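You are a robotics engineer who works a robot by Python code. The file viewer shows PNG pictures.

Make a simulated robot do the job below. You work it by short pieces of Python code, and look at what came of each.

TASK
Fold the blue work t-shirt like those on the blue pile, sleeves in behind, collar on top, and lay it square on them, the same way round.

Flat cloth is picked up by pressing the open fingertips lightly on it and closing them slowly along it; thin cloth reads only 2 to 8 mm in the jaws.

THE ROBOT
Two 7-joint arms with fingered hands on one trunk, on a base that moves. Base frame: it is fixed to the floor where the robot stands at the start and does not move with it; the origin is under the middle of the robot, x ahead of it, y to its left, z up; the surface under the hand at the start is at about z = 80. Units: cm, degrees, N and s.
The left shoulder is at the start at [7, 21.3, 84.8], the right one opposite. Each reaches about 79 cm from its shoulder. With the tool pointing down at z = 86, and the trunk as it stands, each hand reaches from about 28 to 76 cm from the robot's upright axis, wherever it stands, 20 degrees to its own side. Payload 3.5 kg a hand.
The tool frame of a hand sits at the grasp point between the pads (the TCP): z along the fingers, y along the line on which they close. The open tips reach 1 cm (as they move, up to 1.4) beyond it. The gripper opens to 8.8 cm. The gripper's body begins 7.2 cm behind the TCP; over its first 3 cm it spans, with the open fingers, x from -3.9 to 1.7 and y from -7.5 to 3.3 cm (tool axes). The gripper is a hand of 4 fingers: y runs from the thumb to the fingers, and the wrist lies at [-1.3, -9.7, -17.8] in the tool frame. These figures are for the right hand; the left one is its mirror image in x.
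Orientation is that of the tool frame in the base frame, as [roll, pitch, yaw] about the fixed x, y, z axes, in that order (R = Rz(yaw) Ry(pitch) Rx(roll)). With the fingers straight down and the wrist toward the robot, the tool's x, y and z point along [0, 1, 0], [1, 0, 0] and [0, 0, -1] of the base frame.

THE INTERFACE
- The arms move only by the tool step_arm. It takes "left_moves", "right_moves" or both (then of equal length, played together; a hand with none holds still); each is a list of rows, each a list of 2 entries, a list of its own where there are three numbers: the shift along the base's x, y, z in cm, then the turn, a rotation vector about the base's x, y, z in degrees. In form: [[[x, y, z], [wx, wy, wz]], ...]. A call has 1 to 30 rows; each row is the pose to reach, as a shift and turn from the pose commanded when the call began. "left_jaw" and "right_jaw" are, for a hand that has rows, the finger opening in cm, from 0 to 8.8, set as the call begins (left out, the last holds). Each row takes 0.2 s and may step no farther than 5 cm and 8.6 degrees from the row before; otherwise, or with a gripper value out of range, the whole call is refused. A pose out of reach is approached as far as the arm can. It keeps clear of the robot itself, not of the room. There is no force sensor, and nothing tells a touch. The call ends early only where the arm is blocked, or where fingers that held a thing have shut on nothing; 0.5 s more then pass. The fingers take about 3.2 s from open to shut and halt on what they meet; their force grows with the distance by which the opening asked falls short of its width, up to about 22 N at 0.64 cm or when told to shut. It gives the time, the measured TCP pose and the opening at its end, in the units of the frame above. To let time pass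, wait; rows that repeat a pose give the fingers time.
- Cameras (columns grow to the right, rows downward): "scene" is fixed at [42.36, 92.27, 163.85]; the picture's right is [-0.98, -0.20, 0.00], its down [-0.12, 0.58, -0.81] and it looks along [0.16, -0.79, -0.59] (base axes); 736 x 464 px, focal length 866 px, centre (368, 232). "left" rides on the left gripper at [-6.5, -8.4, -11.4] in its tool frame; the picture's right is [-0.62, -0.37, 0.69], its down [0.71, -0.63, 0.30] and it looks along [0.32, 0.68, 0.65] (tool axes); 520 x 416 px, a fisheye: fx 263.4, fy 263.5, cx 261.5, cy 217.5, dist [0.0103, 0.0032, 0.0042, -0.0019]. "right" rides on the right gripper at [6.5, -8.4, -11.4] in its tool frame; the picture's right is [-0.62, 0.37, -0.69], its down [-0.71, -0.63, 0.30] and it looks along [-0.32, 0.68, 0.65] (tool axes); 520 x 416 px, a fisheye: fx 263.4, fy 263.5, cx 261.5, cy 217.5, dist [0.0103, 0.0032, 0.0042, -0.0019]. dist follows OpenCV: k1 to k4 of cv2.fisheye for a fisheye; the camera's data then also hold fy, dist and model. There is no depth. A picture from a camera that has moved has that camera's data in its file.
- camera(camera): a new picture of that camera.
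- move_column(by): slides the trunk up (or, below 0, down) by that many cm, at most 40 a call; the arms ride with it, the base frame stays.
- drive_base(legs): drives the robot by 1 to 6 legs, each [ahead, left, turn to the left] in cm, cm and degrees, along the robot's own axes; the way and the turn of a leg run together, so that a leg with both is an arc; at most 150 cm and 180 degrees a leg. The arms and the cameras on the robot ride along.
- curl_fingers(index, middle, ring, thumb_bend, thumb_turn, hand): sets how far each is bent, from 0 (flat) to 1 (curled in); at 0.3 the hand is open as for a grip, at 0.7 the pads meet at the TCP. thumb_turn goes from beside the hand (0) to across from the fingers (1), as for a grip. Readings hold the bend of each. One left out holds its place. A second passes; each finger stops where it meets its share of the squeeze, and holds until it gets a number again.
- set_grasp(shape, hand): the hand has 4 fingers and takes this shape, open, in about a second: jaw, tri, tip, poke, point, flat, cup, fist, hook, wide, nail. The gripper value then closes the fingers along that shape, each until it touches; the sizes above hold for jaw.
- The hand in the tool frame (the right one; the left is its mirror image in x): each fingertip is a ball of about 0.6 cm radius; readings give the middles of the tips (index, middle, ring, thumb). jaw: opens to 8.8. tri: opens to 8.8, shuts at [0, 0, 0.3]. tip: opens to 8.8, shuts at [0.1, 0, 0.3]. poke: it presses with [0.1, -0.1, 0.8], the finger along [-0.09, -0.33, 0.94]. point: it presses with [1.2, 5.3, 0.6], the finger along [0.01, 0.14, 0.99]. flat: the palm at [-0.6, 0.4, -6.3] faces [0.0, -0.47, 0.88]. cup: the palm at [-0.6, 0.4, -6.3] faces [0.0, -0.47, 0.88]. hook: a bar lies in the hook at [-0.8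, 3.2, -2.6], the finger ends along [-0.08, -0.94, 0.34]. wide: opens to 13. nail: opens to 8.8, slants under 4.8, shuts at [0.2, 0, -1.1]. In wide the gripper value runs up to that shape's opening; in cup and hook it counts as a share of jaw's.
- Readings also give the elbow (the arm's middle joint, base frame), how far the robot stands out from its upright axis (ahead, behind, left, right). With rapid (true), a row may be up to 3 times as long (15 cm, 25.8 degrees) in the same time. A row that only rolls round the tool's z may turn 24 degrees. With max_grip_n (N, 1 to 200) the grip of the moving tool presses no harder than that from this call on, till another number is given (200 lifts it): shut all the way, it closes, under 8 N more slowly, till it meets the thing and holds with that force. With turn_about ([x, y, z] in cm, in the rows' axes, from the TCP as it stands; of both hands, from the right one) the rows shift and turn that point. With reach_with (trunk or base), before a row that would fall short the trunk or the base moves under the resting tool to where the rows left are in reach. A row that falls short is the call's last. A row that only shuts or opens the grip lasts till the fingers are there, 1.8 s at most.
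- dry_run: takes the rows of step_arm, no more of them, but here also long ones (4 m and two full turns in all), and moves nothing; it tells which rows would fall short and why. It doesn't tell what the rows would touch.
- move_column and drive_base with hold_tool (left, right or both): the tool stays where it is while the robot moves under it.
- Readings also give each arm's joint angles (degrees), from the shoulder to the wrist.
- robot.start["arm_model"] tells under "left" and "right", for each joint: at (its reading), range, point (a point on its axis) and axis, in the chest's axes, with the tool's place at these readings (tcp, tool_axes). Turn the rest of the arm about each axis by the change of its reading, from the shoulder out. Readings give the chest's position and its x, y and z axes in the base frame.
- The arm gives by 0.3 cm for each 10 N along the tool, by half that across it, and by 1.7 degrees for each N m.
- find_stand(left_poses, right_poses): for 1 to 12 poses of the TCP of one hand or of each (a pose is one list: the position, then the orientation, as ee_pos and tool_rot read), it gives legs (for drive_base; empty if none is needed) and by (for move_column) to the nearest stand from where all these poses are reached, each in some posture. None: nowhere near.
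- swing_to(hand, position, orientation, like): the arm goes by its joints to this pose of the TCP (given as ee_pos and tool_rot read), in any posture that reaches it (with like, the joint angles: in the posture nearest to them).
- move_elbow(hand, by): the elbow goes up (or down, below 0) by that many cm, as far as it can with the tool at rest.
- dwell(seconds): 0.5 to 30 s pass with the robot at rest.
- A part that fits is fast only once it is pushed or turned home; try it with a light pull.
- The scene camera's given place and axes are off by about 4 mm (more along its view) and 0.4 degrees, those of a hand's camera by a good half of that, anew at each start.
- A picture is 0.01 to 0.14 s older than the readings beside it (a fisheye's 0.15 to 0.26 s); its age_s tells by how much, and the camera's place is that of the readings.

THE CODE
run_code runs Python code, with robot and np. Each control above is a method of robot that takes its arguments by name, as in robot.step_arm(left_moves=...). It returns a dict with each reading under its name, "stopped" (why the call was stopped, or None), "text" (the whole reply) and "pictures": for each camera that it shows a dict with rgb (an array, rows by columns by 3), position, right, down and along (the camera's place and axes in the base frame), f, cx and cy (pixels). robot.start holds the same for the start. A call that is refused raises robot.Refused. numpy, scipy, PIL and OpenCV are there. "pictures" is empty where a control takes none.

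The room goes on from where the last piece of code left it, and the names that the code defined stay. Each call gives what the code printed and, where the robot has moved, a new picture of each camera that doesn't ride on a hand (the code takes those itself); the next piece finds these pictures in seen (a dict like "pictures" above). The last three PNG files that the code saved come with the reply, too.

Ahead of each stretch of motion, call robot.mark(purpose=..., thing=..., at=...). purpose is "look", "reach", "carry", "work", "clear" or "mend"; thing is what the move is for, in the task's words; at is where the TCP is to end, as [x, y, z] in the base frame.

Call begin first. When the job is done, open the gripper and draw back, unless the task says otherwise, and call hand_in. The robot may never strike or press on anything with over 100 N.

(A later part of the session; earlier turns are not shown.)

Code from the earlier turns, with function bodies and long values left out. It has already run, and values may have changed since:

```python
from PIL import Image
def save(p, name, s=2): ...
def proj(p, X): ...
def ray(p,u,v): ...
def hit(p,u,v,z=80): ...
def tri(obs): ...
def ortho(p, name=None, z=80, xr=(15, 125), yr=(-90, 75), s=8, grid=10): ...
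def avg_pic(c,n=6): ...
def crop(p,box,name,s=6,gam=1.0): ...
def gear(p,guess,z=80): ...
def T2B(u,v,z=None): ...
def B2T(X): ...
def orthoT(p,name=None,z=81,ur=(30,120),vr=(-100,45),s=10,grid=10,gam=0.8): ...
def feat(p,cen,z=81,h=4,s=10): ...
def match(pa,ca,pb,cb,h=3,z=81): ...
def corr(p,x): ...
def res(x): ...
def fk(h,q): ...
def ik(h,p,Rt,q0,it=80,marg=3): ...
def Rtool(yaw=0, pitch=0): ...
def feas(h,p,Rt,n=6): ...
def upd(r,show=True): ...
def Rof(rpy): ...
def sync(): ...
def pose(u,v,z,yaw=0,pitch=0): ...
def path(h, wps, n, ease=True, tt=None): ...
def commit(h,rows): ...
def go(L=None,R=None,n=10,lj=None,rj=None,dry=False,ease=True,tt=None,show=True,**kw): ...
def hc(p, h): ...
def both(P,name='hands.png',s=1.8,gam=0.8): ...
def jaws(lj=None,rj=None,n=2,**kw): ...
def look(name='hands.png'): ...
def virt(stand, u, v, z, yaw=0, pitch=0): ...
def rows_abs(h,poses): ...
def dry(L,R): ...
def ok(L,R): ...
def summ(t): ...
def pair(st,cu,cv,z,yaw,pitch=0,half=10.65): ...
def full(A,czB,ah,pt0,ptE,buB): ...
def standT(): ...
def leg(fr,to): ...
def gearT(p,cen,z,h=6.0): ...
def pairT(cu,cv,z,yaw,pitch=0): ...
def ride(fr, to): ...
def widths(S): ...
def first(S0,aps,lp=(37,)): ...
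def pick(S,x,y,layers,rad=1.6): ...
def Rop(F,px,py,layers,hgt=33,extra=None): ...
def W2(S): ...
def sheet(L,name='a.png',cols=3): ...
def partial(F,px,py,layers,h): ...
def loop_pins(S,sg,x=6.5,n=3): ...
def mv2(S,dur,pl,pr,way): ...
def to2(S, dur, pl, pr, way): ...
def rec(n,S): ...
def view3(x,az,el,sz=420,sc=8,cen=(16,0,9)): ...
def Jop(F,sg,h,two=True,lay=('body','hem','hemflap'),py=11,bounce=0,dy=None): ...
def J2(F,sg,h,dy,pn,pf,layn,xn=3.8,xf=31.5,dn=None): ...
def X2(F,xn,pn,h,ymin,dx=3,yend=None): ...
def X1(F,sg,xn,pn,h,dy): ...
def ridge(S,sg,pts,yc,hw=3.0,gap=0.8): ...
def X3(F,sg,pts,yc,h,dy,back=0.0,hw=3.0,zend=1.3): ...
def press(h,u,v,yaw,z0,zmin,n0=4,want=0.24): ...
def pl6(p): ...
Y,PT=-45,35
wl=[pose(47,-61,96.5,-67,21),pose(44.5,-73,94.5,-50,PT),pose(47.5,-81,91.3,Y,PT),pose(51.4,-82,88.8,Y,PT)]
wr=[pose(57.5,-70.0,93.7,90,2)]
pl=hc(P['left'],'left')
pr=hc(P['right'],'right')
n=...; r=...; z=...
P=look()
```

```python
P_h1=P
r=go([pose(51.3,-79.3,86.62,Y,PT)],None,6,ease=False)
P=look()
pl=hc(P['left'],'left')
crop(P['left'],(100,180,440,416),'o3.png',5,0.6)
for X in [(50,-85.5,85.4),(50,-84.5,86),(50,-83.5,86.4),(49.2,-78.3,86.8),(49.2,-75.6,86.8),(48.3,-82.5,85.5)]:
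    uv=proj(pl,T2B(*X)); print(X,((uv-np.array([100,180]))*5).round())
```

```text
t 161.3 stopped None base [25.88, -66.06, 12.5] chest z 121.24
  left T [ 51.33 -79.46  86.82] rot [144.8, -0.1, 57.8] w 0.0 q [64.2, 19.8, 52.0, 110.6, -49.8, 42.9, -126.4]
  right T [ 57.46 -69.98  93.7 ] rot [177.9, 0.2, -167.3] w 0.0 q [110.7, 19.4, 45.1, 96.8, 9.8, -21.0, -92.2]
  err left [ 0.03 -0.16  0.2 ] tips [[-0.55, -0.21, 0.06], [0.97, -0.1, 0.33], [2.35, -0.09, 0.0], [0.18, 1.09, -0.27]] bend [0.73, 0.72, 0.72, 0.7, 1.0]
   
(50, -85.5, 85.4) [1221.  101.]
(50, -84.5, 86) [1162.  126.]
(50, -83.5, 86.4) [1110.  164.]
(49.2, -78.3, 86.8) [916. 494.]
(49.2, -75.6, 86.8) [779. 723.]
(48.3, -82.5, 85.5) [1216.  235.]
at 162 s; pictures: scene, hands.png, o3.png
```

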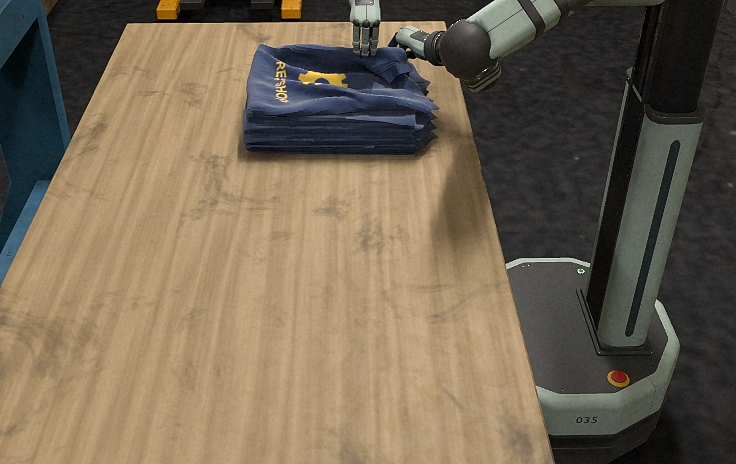

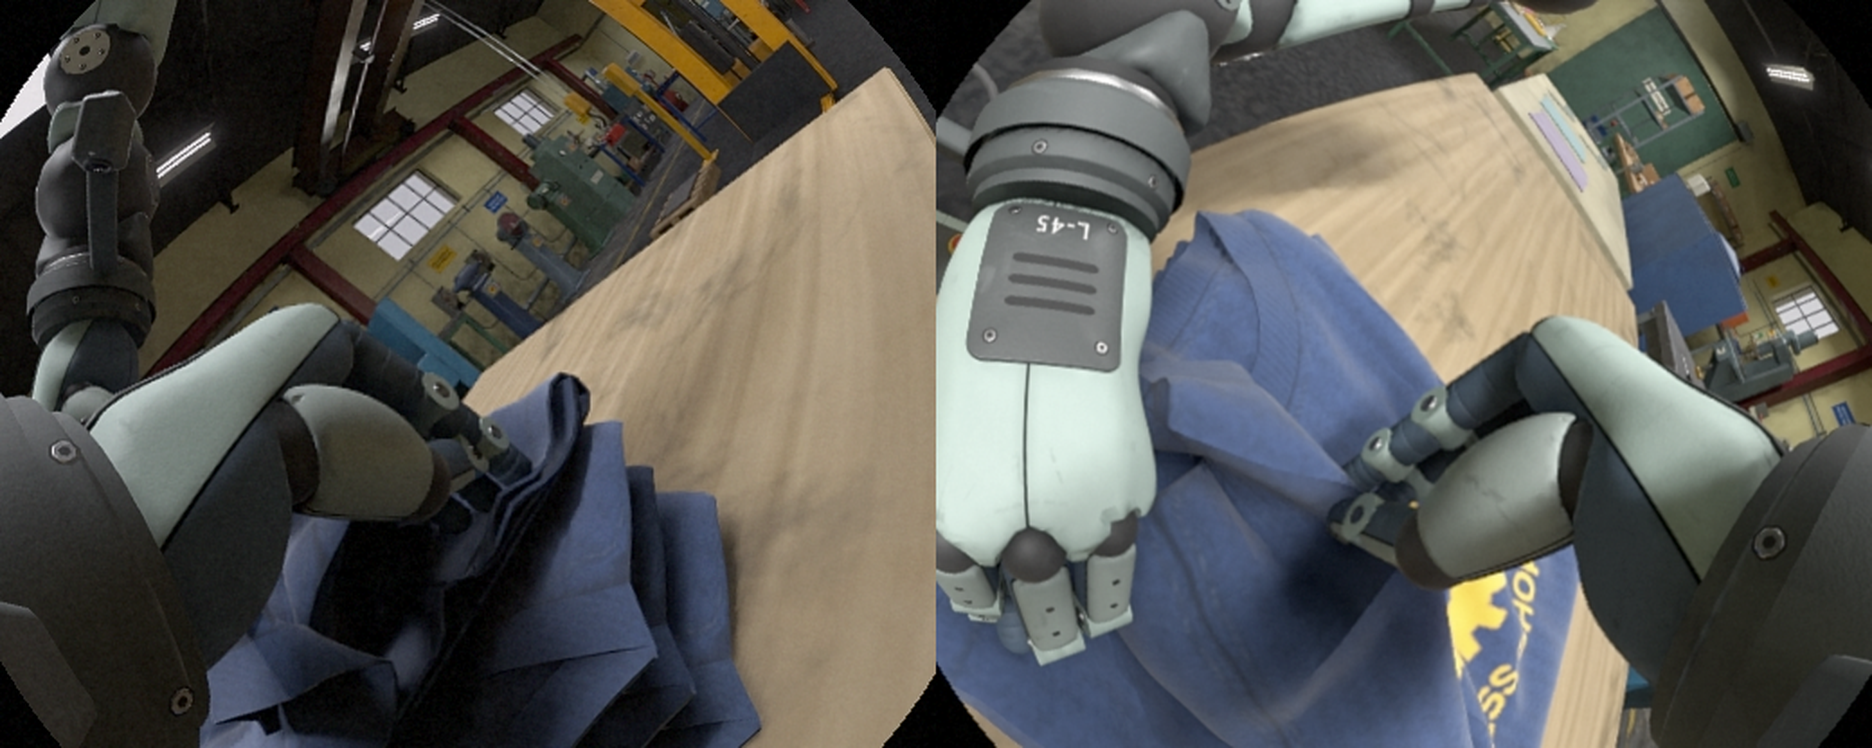

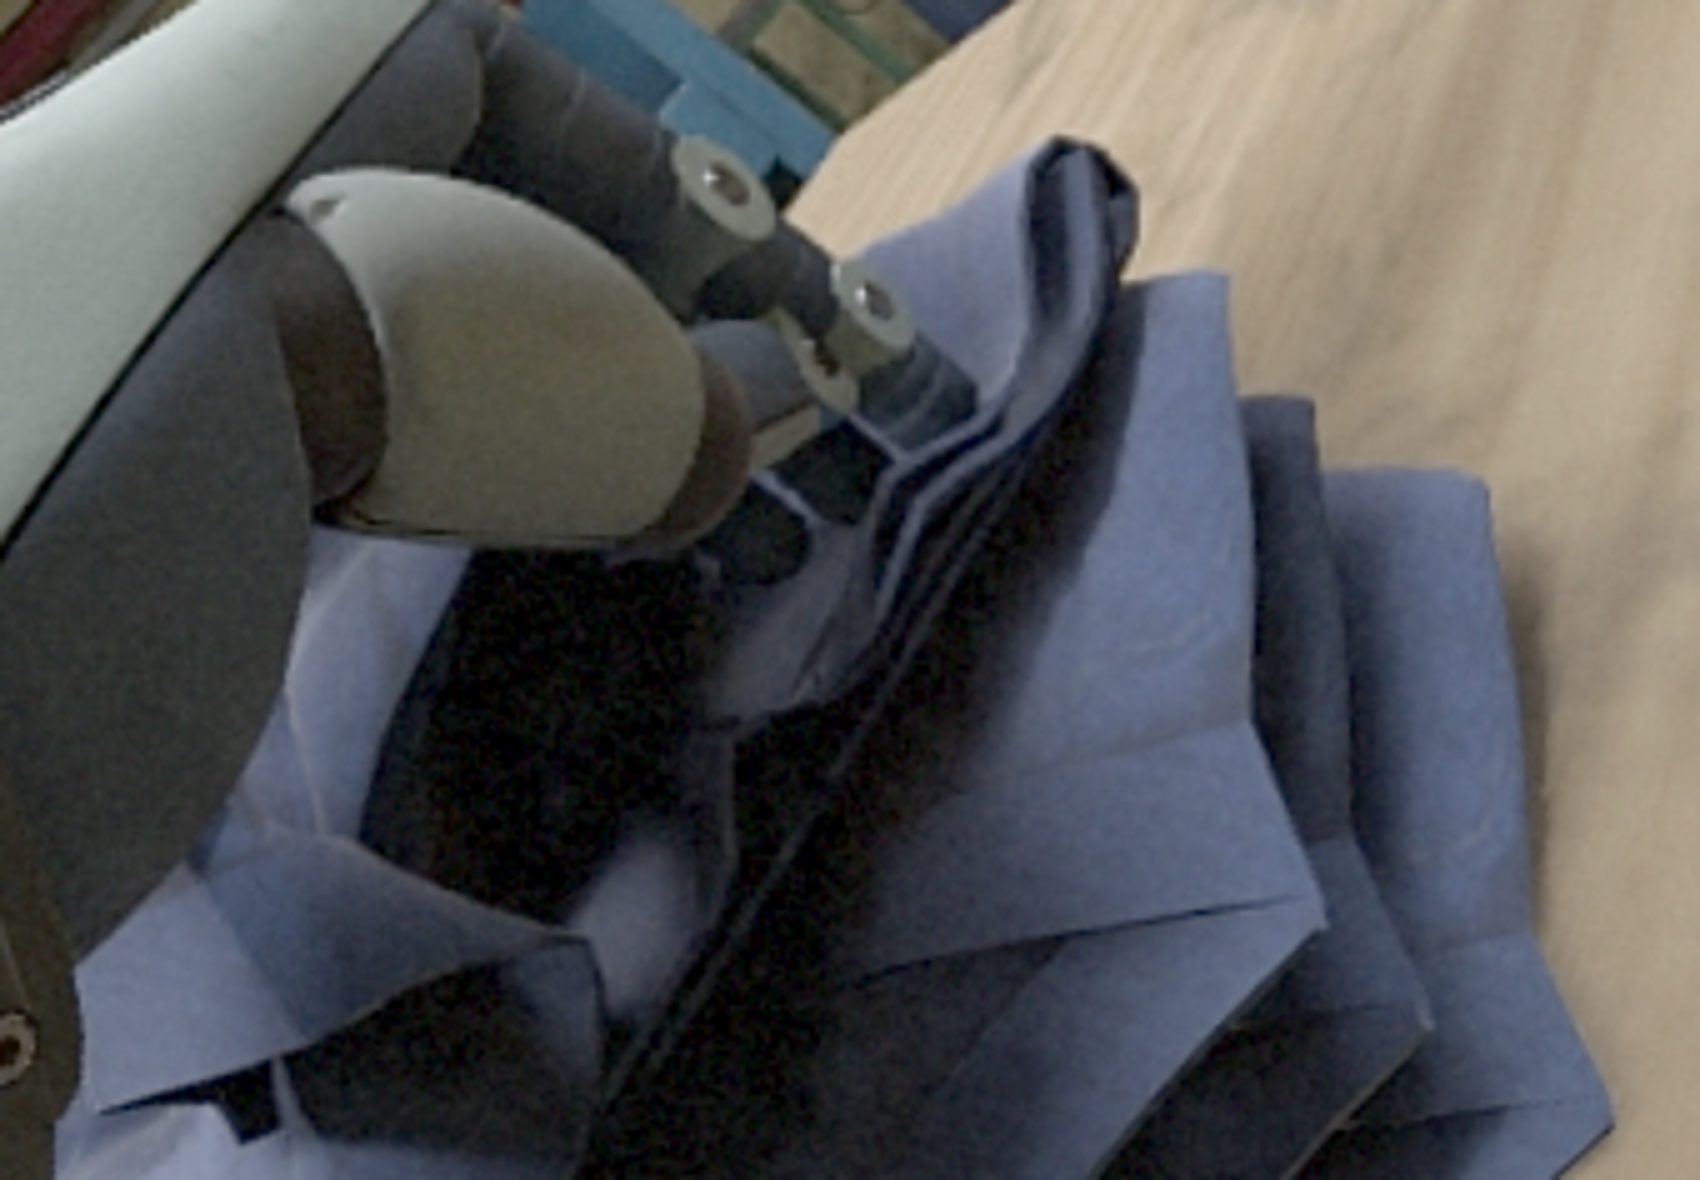

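```python
r=go([pose(51.2,-77.0,86.66,Y,PT)],None,5,ease=False)
P=look()
pl=hc(P['left'],'left')
crop(P['left'],(100,150,440,416),'o3.png',5,0.6)
for X in [(50,-84.5,86),(50,-83.5,86.4),(50,-82.5,86.6),(50,-81.5,86.8),(49.2,-75.6,86.8),(48.3,-82.5,85.5)]:
    uv=proj(pl,T2B(*X)); print(X,((uv-np.array([100,150]))*5).round())
```

```text
t 165.7 stopped None base [25.88, -66.06, 12.5] chest z 121.24
  left T [ 51.27 -77.14  86.84] rot [144.9, -0.1, 57.8] w 0.0 q [65.2, 23.6, 49.9, 113.3, -51.4, 40.7, -127.3]
  right T [ 57.47 -69.96  93.7 ] rot [177.9, 0.2, -167.3] w 0.0 q [110.7, 19.4, 45.1, 96.8, 9.8, -21.0, -92.2]
  err left [ 0.07 -0.14  0.18] tips [[-0.55, -0.21, 0.06], [0.97, -0.1, 0.33], [2.35, -0.09, 0.0], [0.18, 1.09, -0.27]] bend [0.73, 0.72, 0.72, 0.7, 1.0]
   
(50, -84.5, 86) [1221.  158.]
(50, -83.5, 86.4) [1176.  188.]
(50, -82.5, 86.6) [1138.  231.]
(50, -81.5, 86.8) [1097.  277.]
(49.2, -75.6, 86.8) [899. 675.]
(48.3, -82.5, 85.5) [1281.  241.]
at 167 s; pictures: scene, hands.png, o3.png
```

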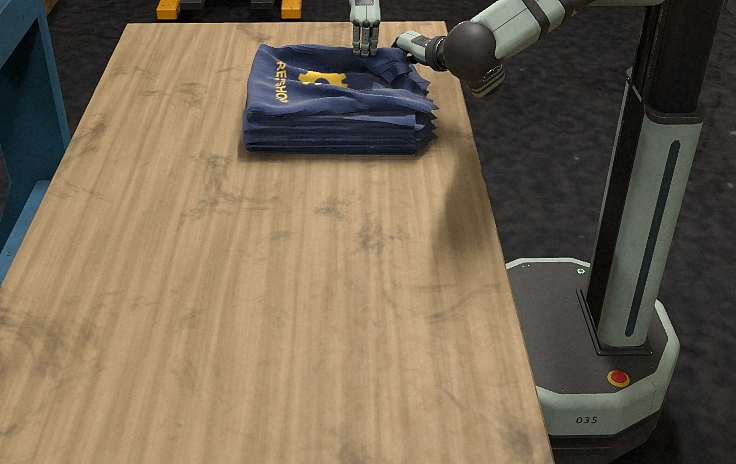

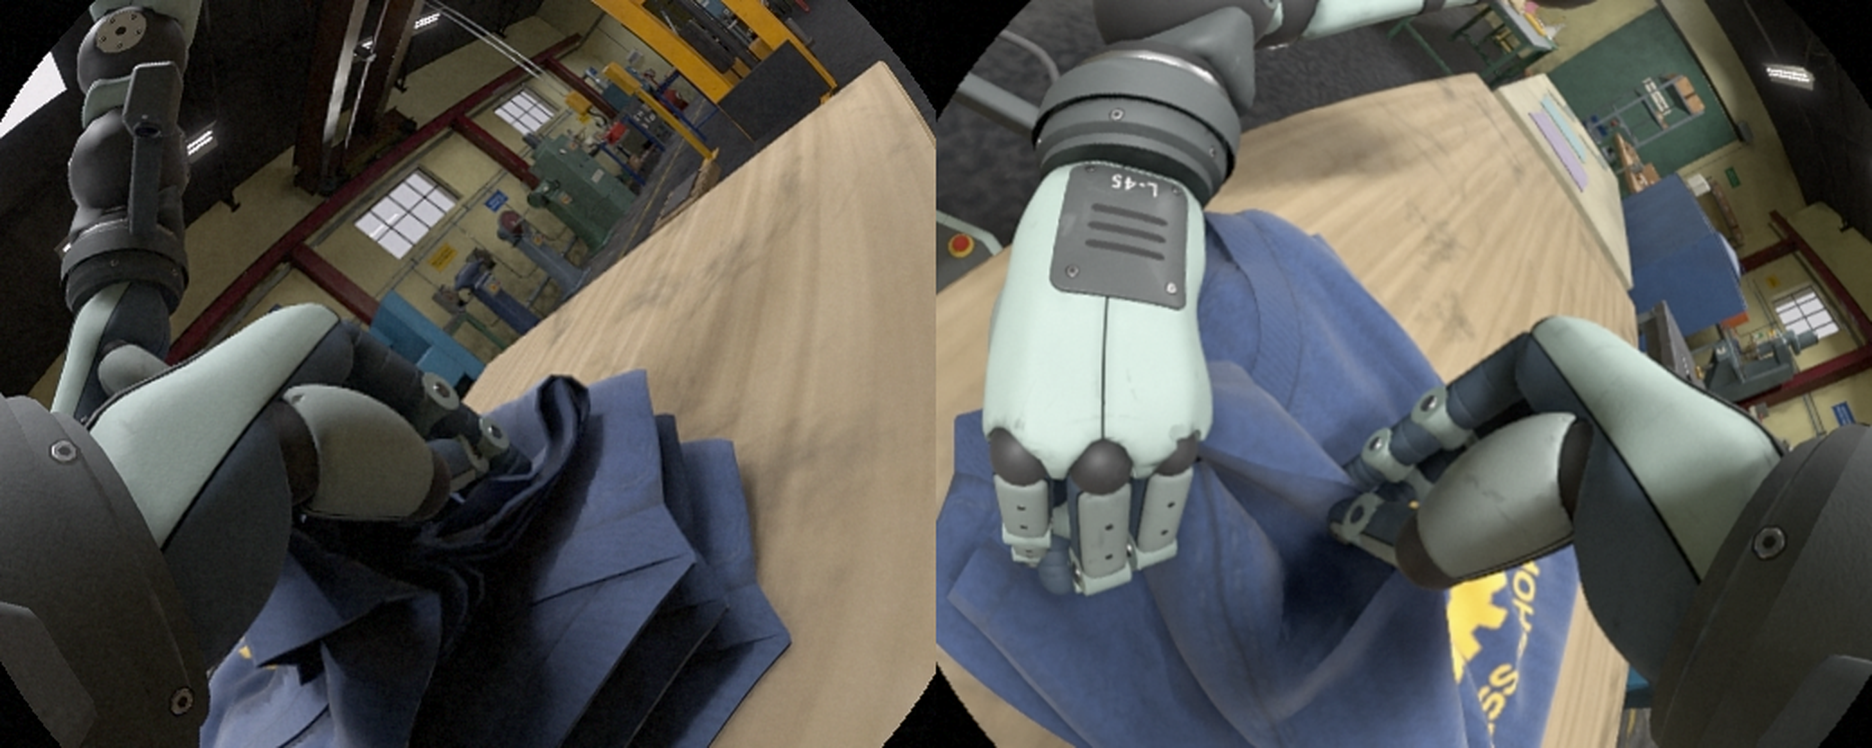

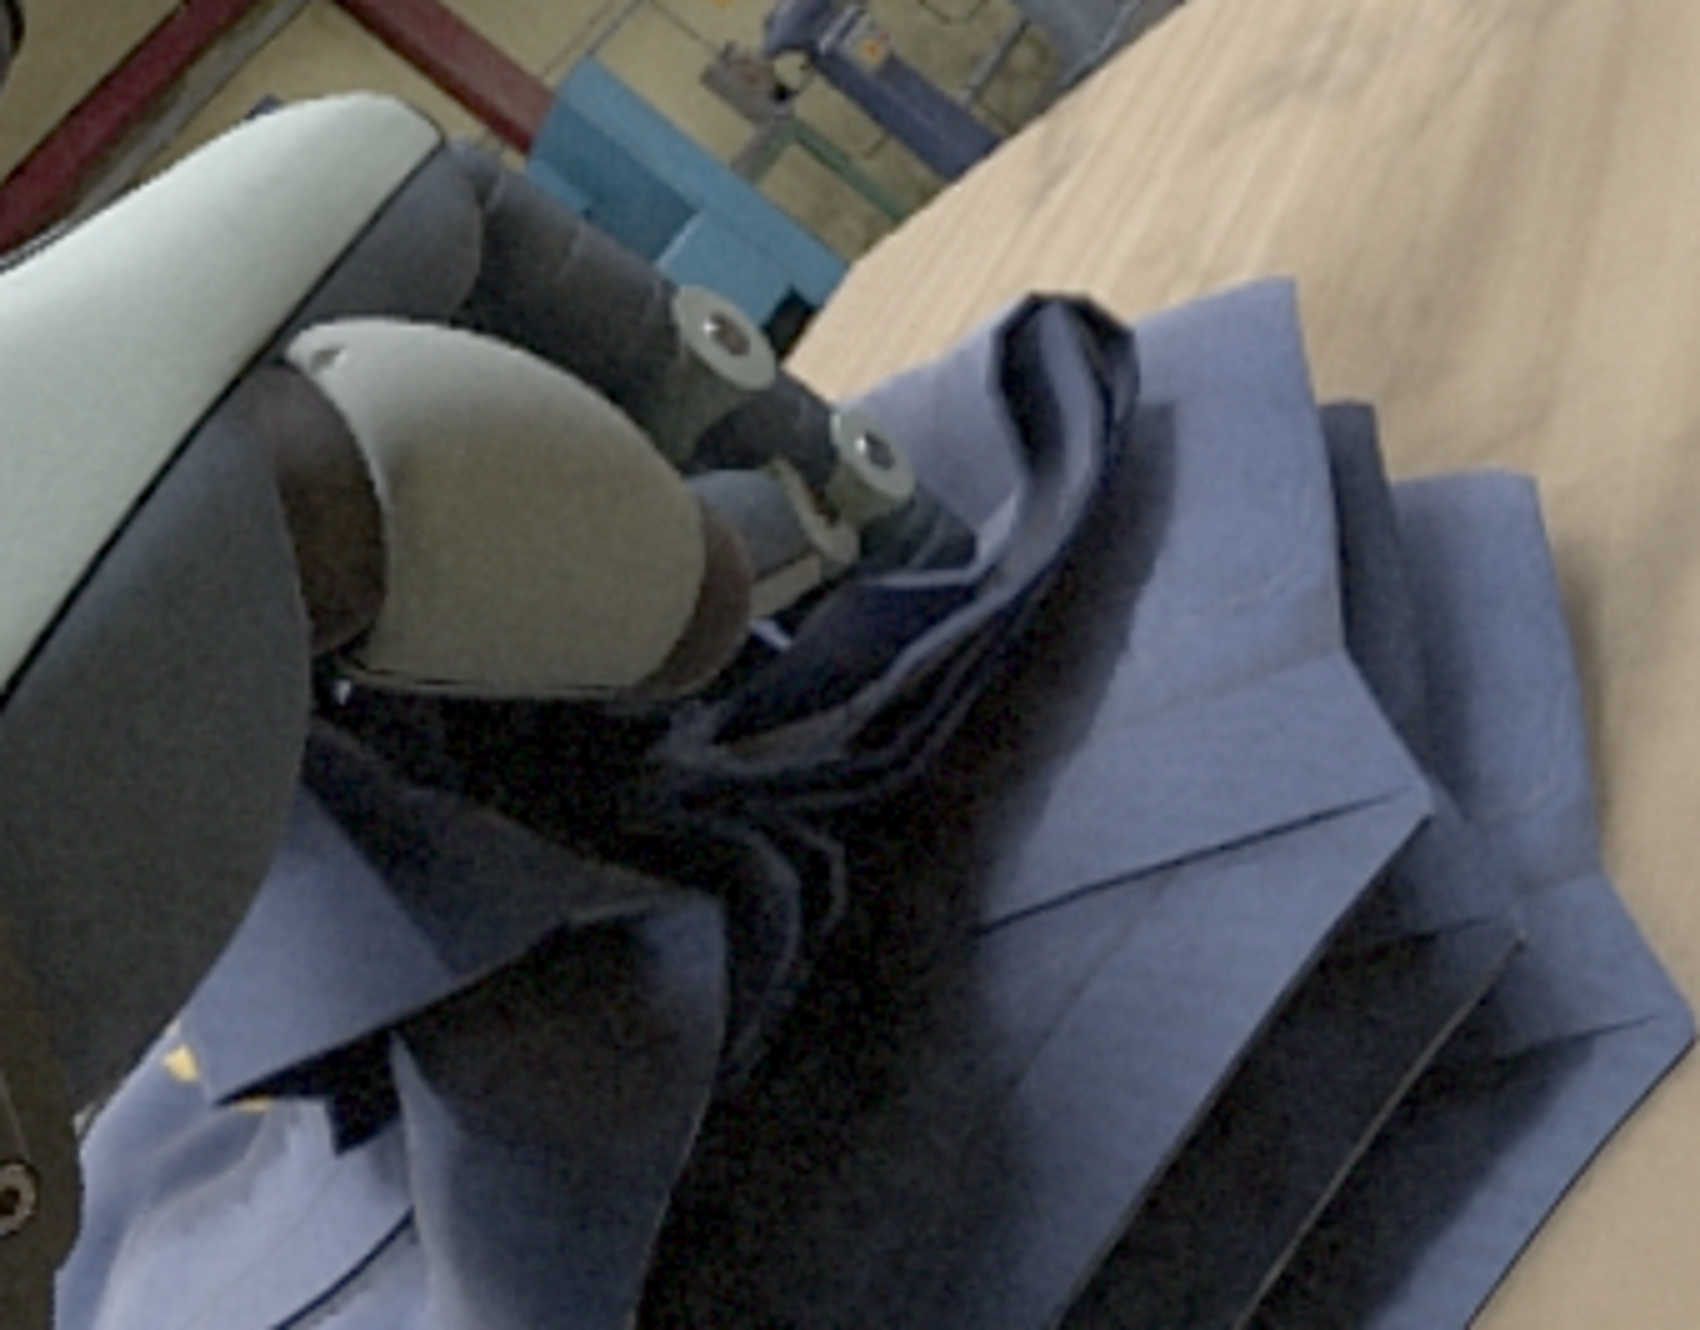

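```python
wl=[pose(51.1,-77.5,87.6,Y,PT),pose(49.6,-78.6,90.2,Y,PT),pose(46.5,-78,92.5,Y-2,PT)]
r=go(wl,None,9,dry=True)
if 'every row is in reach' in r['text']:
    robot.mark(purpose='clear',thing='hem corner of the blue work t-shirt',at=[float(x) for x in T2B(46.5,-78,92.5)])
    r=go(wl,None,9,lj=1.5)
    P=look()
    pl=hc(P['left'],'left'); pr=hc(P['right'],'right')
    crop(P['left'],(100,150,440,416),'o3.png',5,0.6)
    orthoT(pr,'o2.png',86.8,(42,72),(-90,-60),30,5,0.7)
    for X in [(50,-84.5,86),(50,-83.5,86.4),(50,-82.5,86.6),(50,-81.5,86.8),(49.2,-75.6,86.8),(48.3,-82.5,85.5)]:
        uv=proj(pl,T2B(*X)); print(X,((uv-np.array([100,150]))*5).round())
```

```text
every row is in reach
left fingertips at the last pose, as now bent (base frame): [[62.2, -66.1, 92.2], [63.3, -65.0, 92.2], [63.9, -63.8, 92.4], [63.4, -66.0, 93.3]]
t 171.3 stopped None base [25.88, -66.06, 12.5] chest z 121.08
  left T [ 46.59 -78.03  92.47] rot [145.2, 0.0, 56.1] w 1.59 q [65.4, 22.9, 51.3, 128.3, -60.8, 49.6, -143.7]
  right T [ 57.49 -69.97  93.64] rot [177.9, 0.2, -167.3] w 0.0 q [110.8, 19.5, 45.1, 96.8, 9.9, -21.1, -92.2]
  err left [ 0.09 -0.03 -0.03] tips [[-0.65, 1.42, 0.3], [0.91, 1.33, 0.25], [2.34, 1.47, -0.02], [0.12, -1.46, 0.27]] bend [0.63, 0.63, 0.63, 0.62, 1.0]
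   
(50, -84.5, 86) [1249.  504.]
(50, -83.5, 86.4) [1214.  538.]
(50, -82.5, 86.6) [1185.  579.]
(50, -81.5, 86.8) [1155.  622.]
(49.2, -75.6, 86.8) [1023.  950.]
(48.3, -82.5, 85.5) [1296.  601.]
at 171 s; pictures: scene, hands.png, o3.png, o2.png
```

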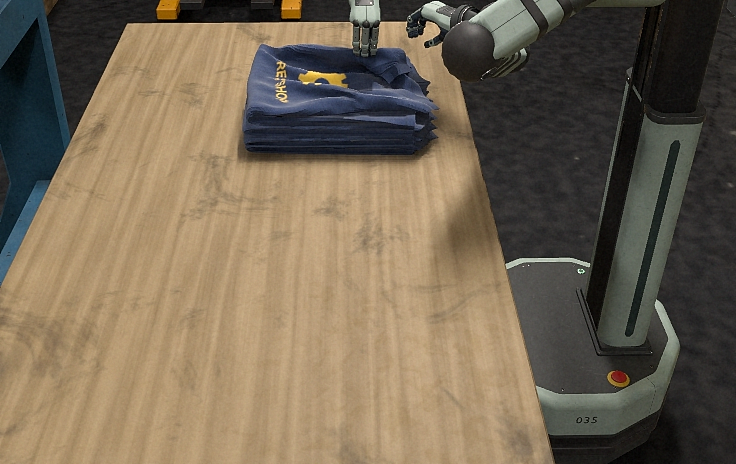

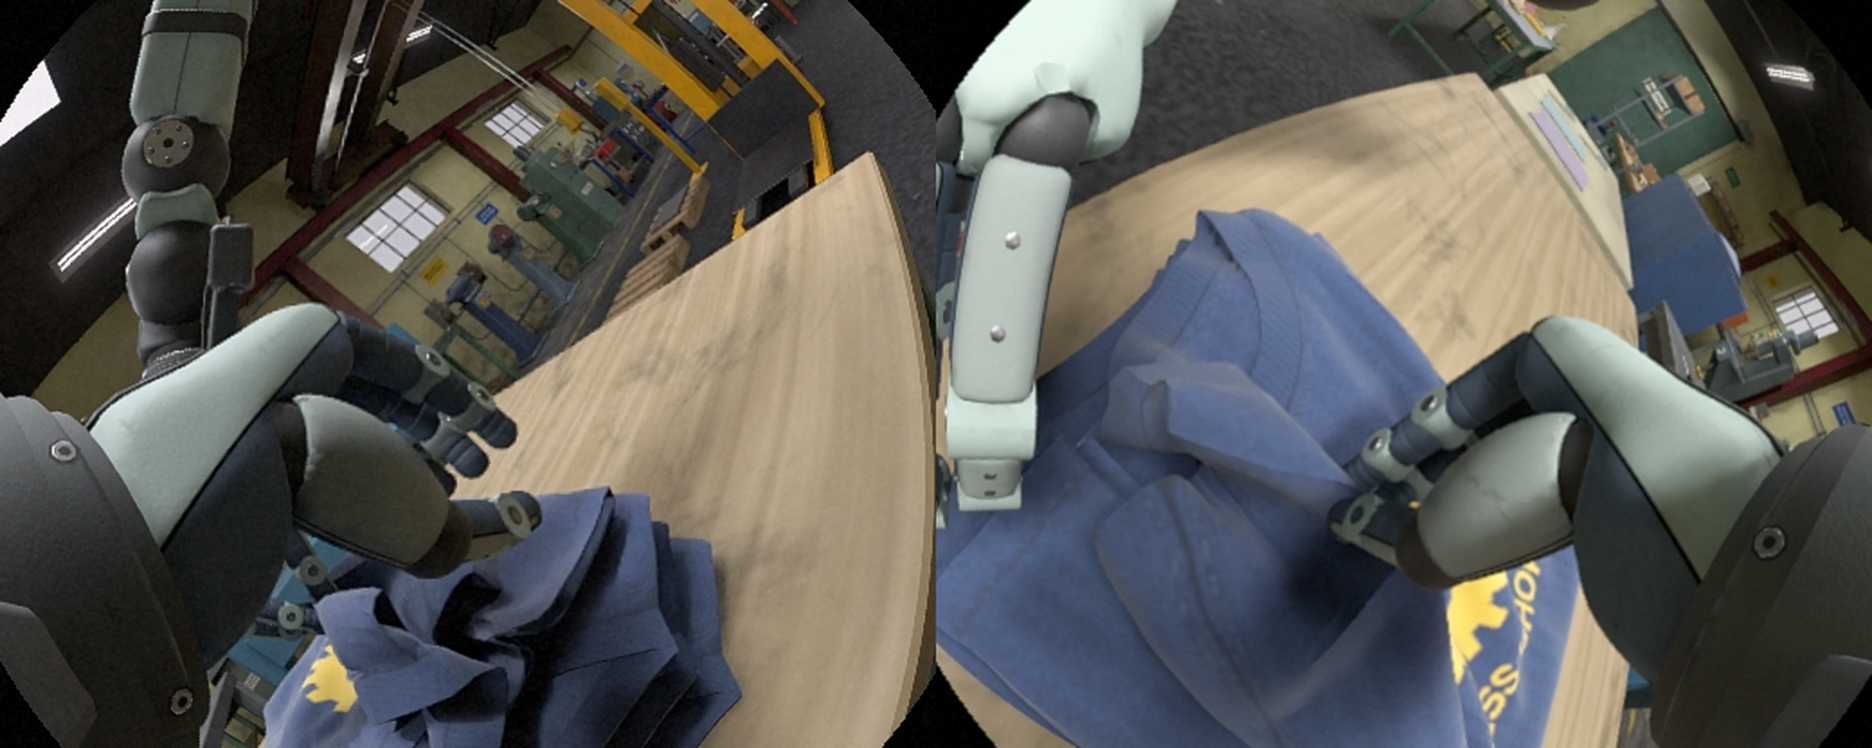

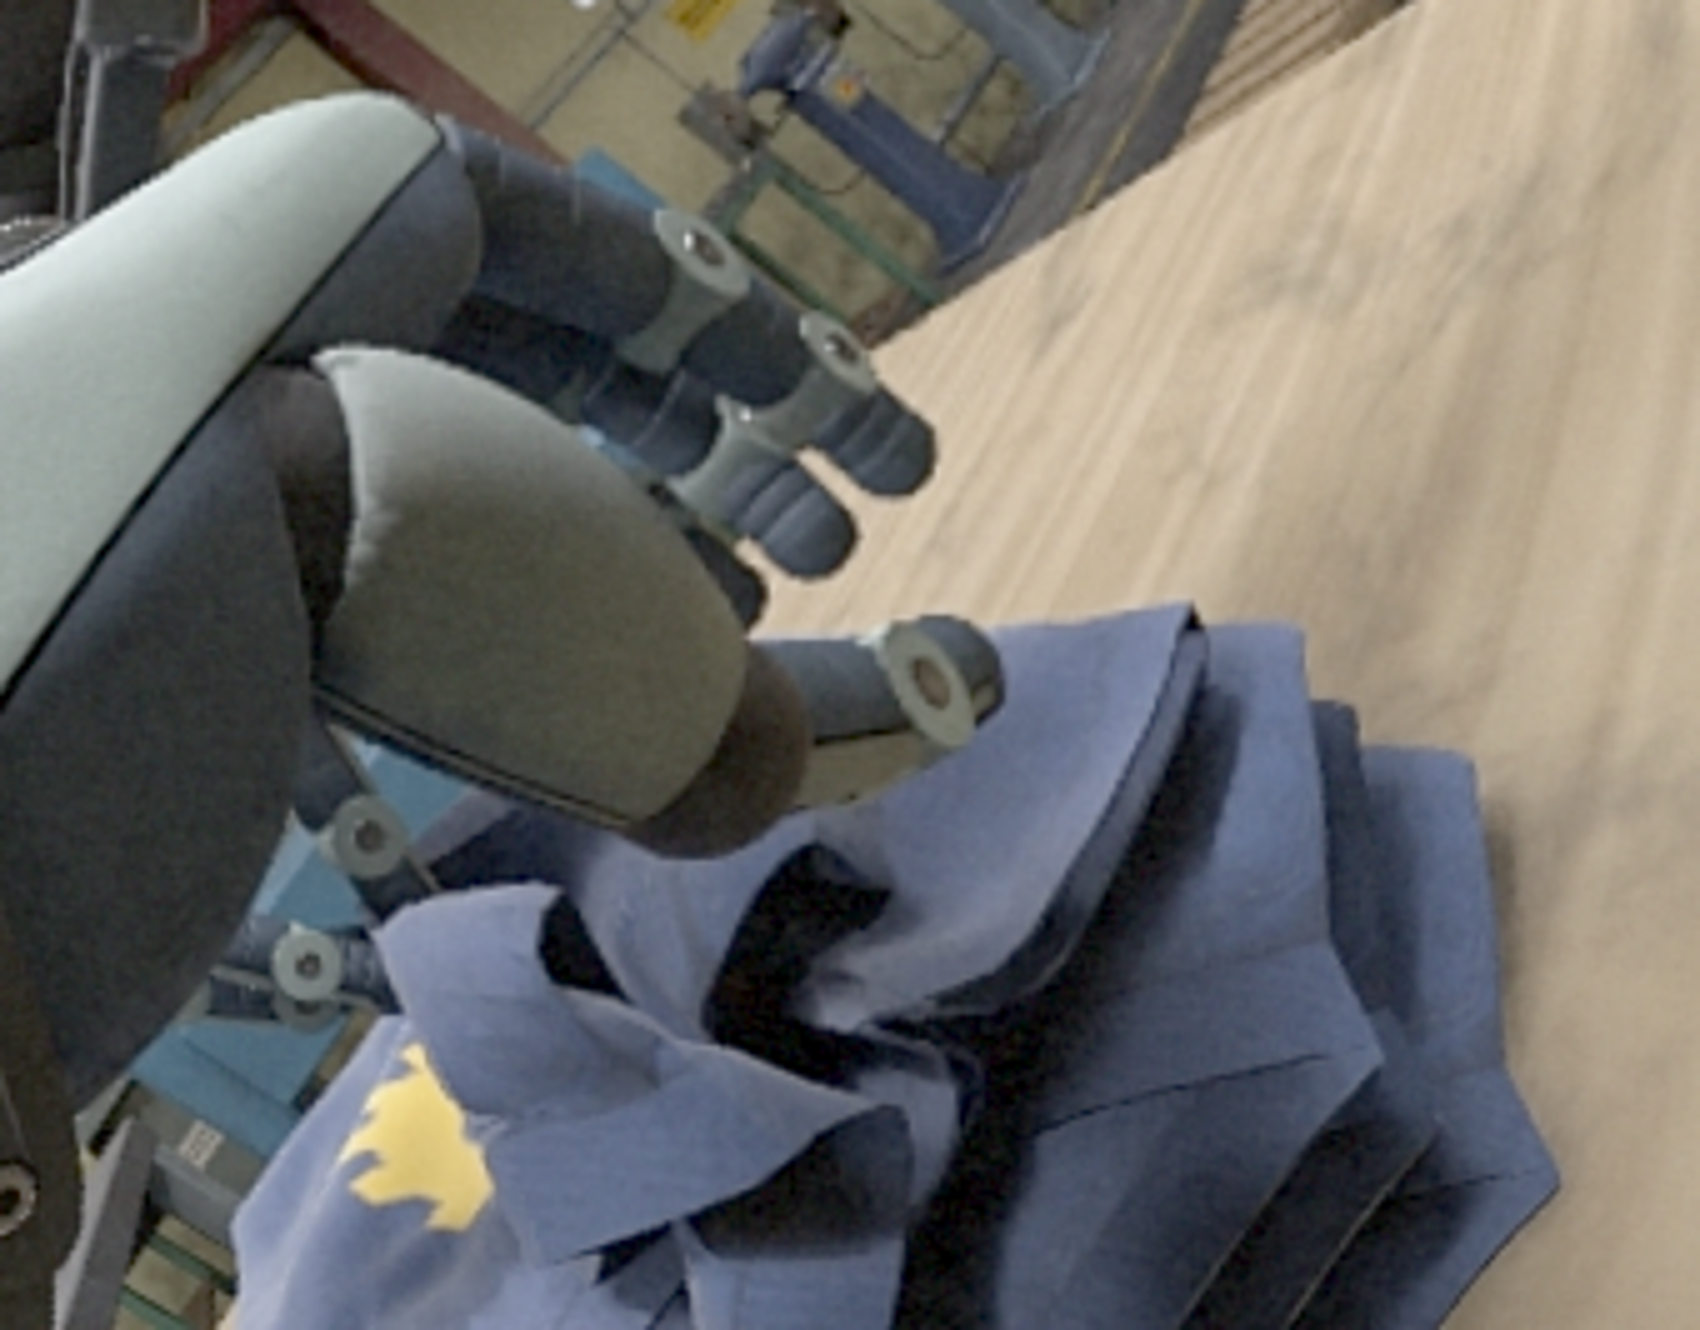

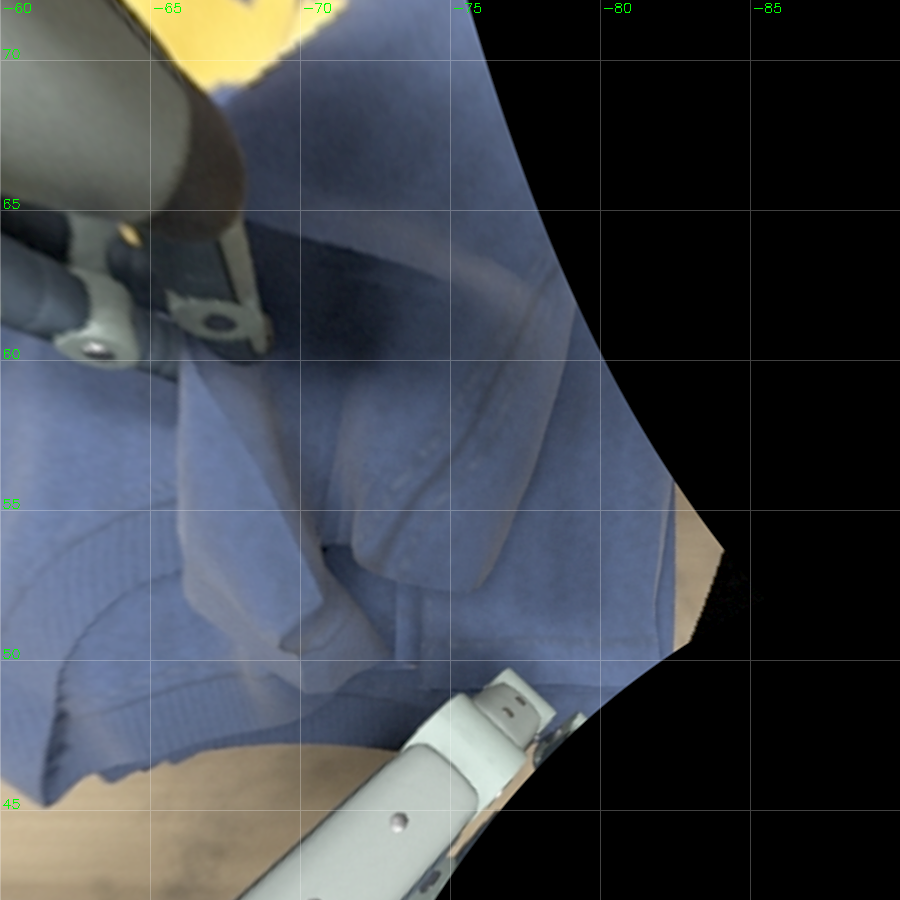

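```python
wl=[pose(45.5,-71,95,-52,32),pose(46.5,-63,97.5,-60,25),pose(49,-55,99,-68,16)]
wr=[pose(56.4,-73.2,93.6,90,2),pose(55,-76.6,91.9,90,6),pose(54.2,-78.6,89.6,90,10)]
r=go(wl,wr,16,dry=True)
if 'every row is in reach' in r['text']:
    robot.mark(purpose='mend',thing='right shoulder of the blue work t-shirt',at=[float(x) for x in T2B(54.2,-78.6,89.0)])
    r=go(wl,wr,16,lj=4.5,rj=0)
    P=look()
    pl=hc(P['left'],'left'); pr=hc(P['right'],'right')
    a=orthoT(pr,None,87.5,(38,88),(-95,-48),16,5)
    b=orthoT(pl,None,88,(38,88),(-95,-48),16,5)
    Image.fromarray(np.hstack([a,b])).save('o2.png')
    crop(P['scene'],(200,0,510,180),'sc.png',4,0.7)
```

```text
every row is in reach
left fingertips at the last pose, as now bent (base frame): [[60.3, -44.3, 99.1], [61.5, -43.4, 99.0], [62.7, -42.6, 99.4], [59.3, -41.6, 98.4]]
right fingertips at the last pose, as now bent (base frame): [[69.8, -64.9, 89.3], [71.2, -64.5, 89.2], [72.6, -64.3, 89.5], [70.6, -66.0, 89.1]]
t 174.7 stopped None base [25.88, -66.06, 12.5] chest z 121.22
  left T [ 49.08 -55.01  98.97] rot [163.7, -0.2, 34.8] w 4.44 q [139.0, 65.0, 18.2, 133.0, 6.5, -8.3, -100.0]
  right T [ 54.23 -78.51  89.55] rot [170.0, 0.2, -167.2] w 0.0 q [106.5, 37.0, 37.0, 104.2, 1.3, -22.3, -107.8]
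  err left [ 0.08 -0.01 -0.03] tips [[-0.49, 2.77, 0.31], [0.93, 2.87, 0.41], [2.24, 2.99, -0.01], [-0.03, -2.88, 0.22]] bend [0.5, 0.49, 0.5, 0.5, 1.0]
  err right [ 0.03  0.09 -0.05] tips [[0.41, -0.23, 0.12], [-0.89, -0.24, 0.28], [-2.37, -0.18, 0.11], [-0.01, -1.56, 0.26]] bend [0.72, 0.72, 0.72, 0.61, 1.0]
at 175 s; pictures: scene, hands.png, o2.png, sc.png
```

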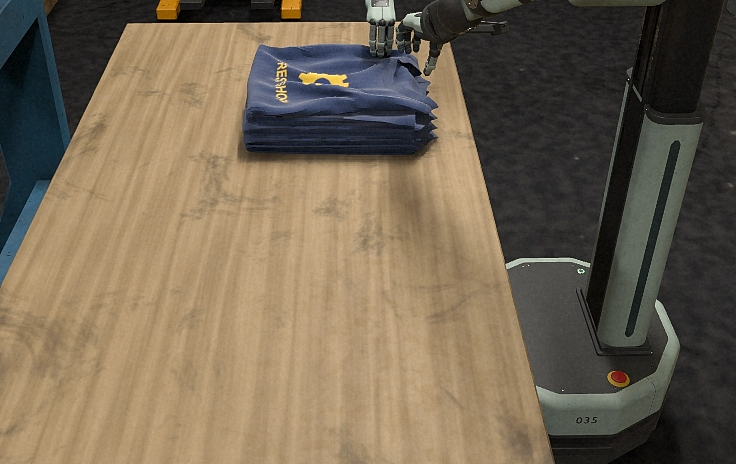

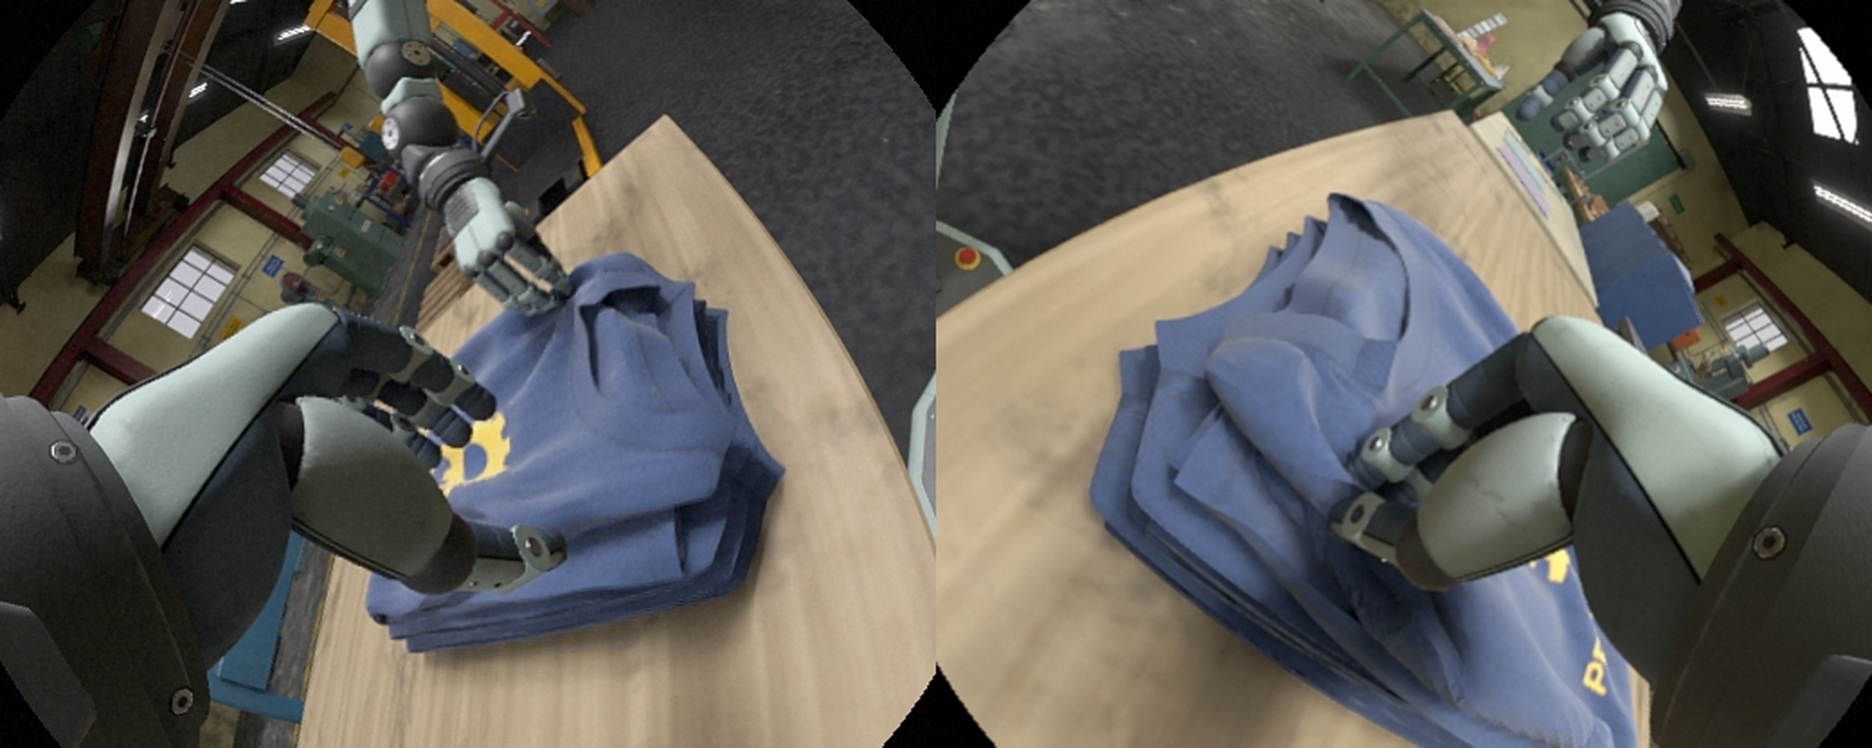

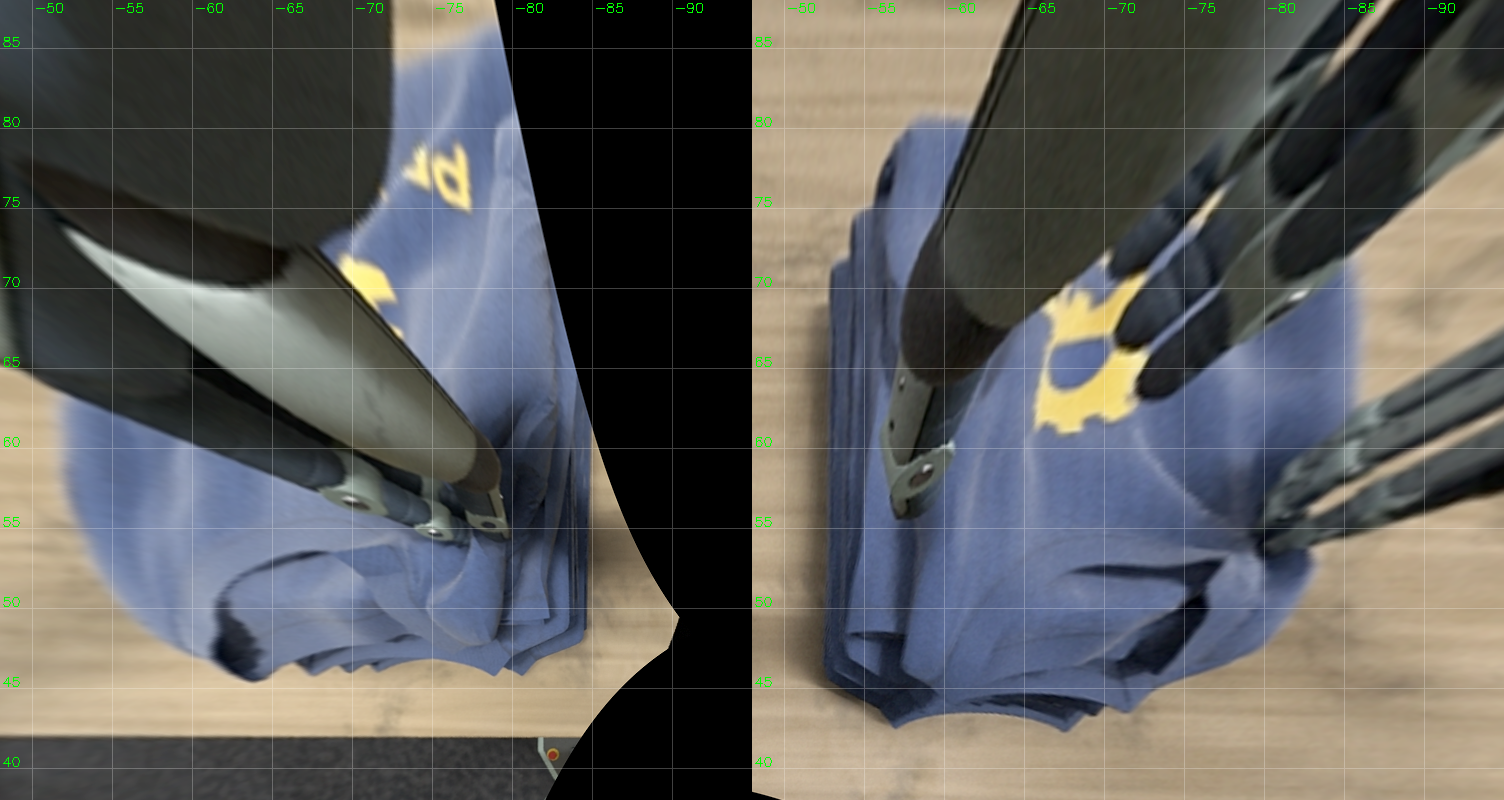

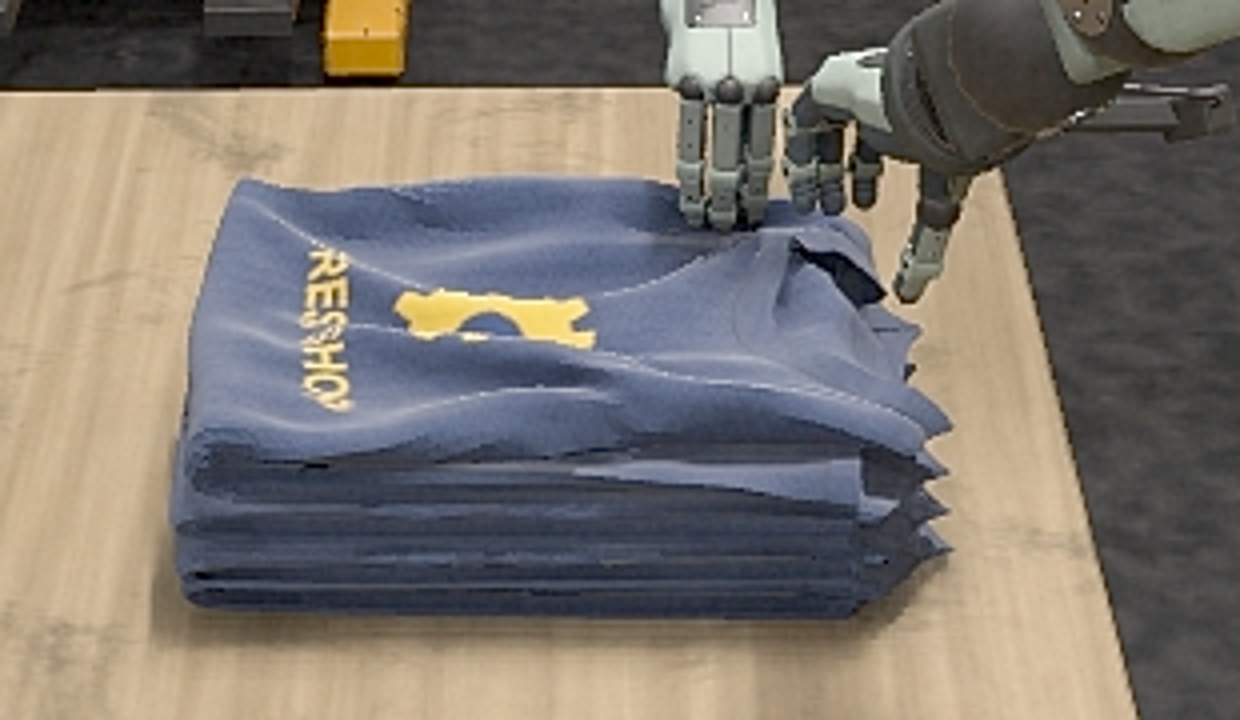

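```python
P_b=P
crop(P['right'],(60,90,330,380),'o3.png',5,0.75)
crop(P['left'],(240,120,450,300),'o2.png',7,0.65)
print(B2T(np.array(pl['position'])),B2T(np.array(pr['position'])))
```

```text
[ 38.7508137  -46.72008651 107.63033717] [ 47.71370188 -88.45716444  99.26308076]
at 175 s; pictures: o3.png, o2.png
```

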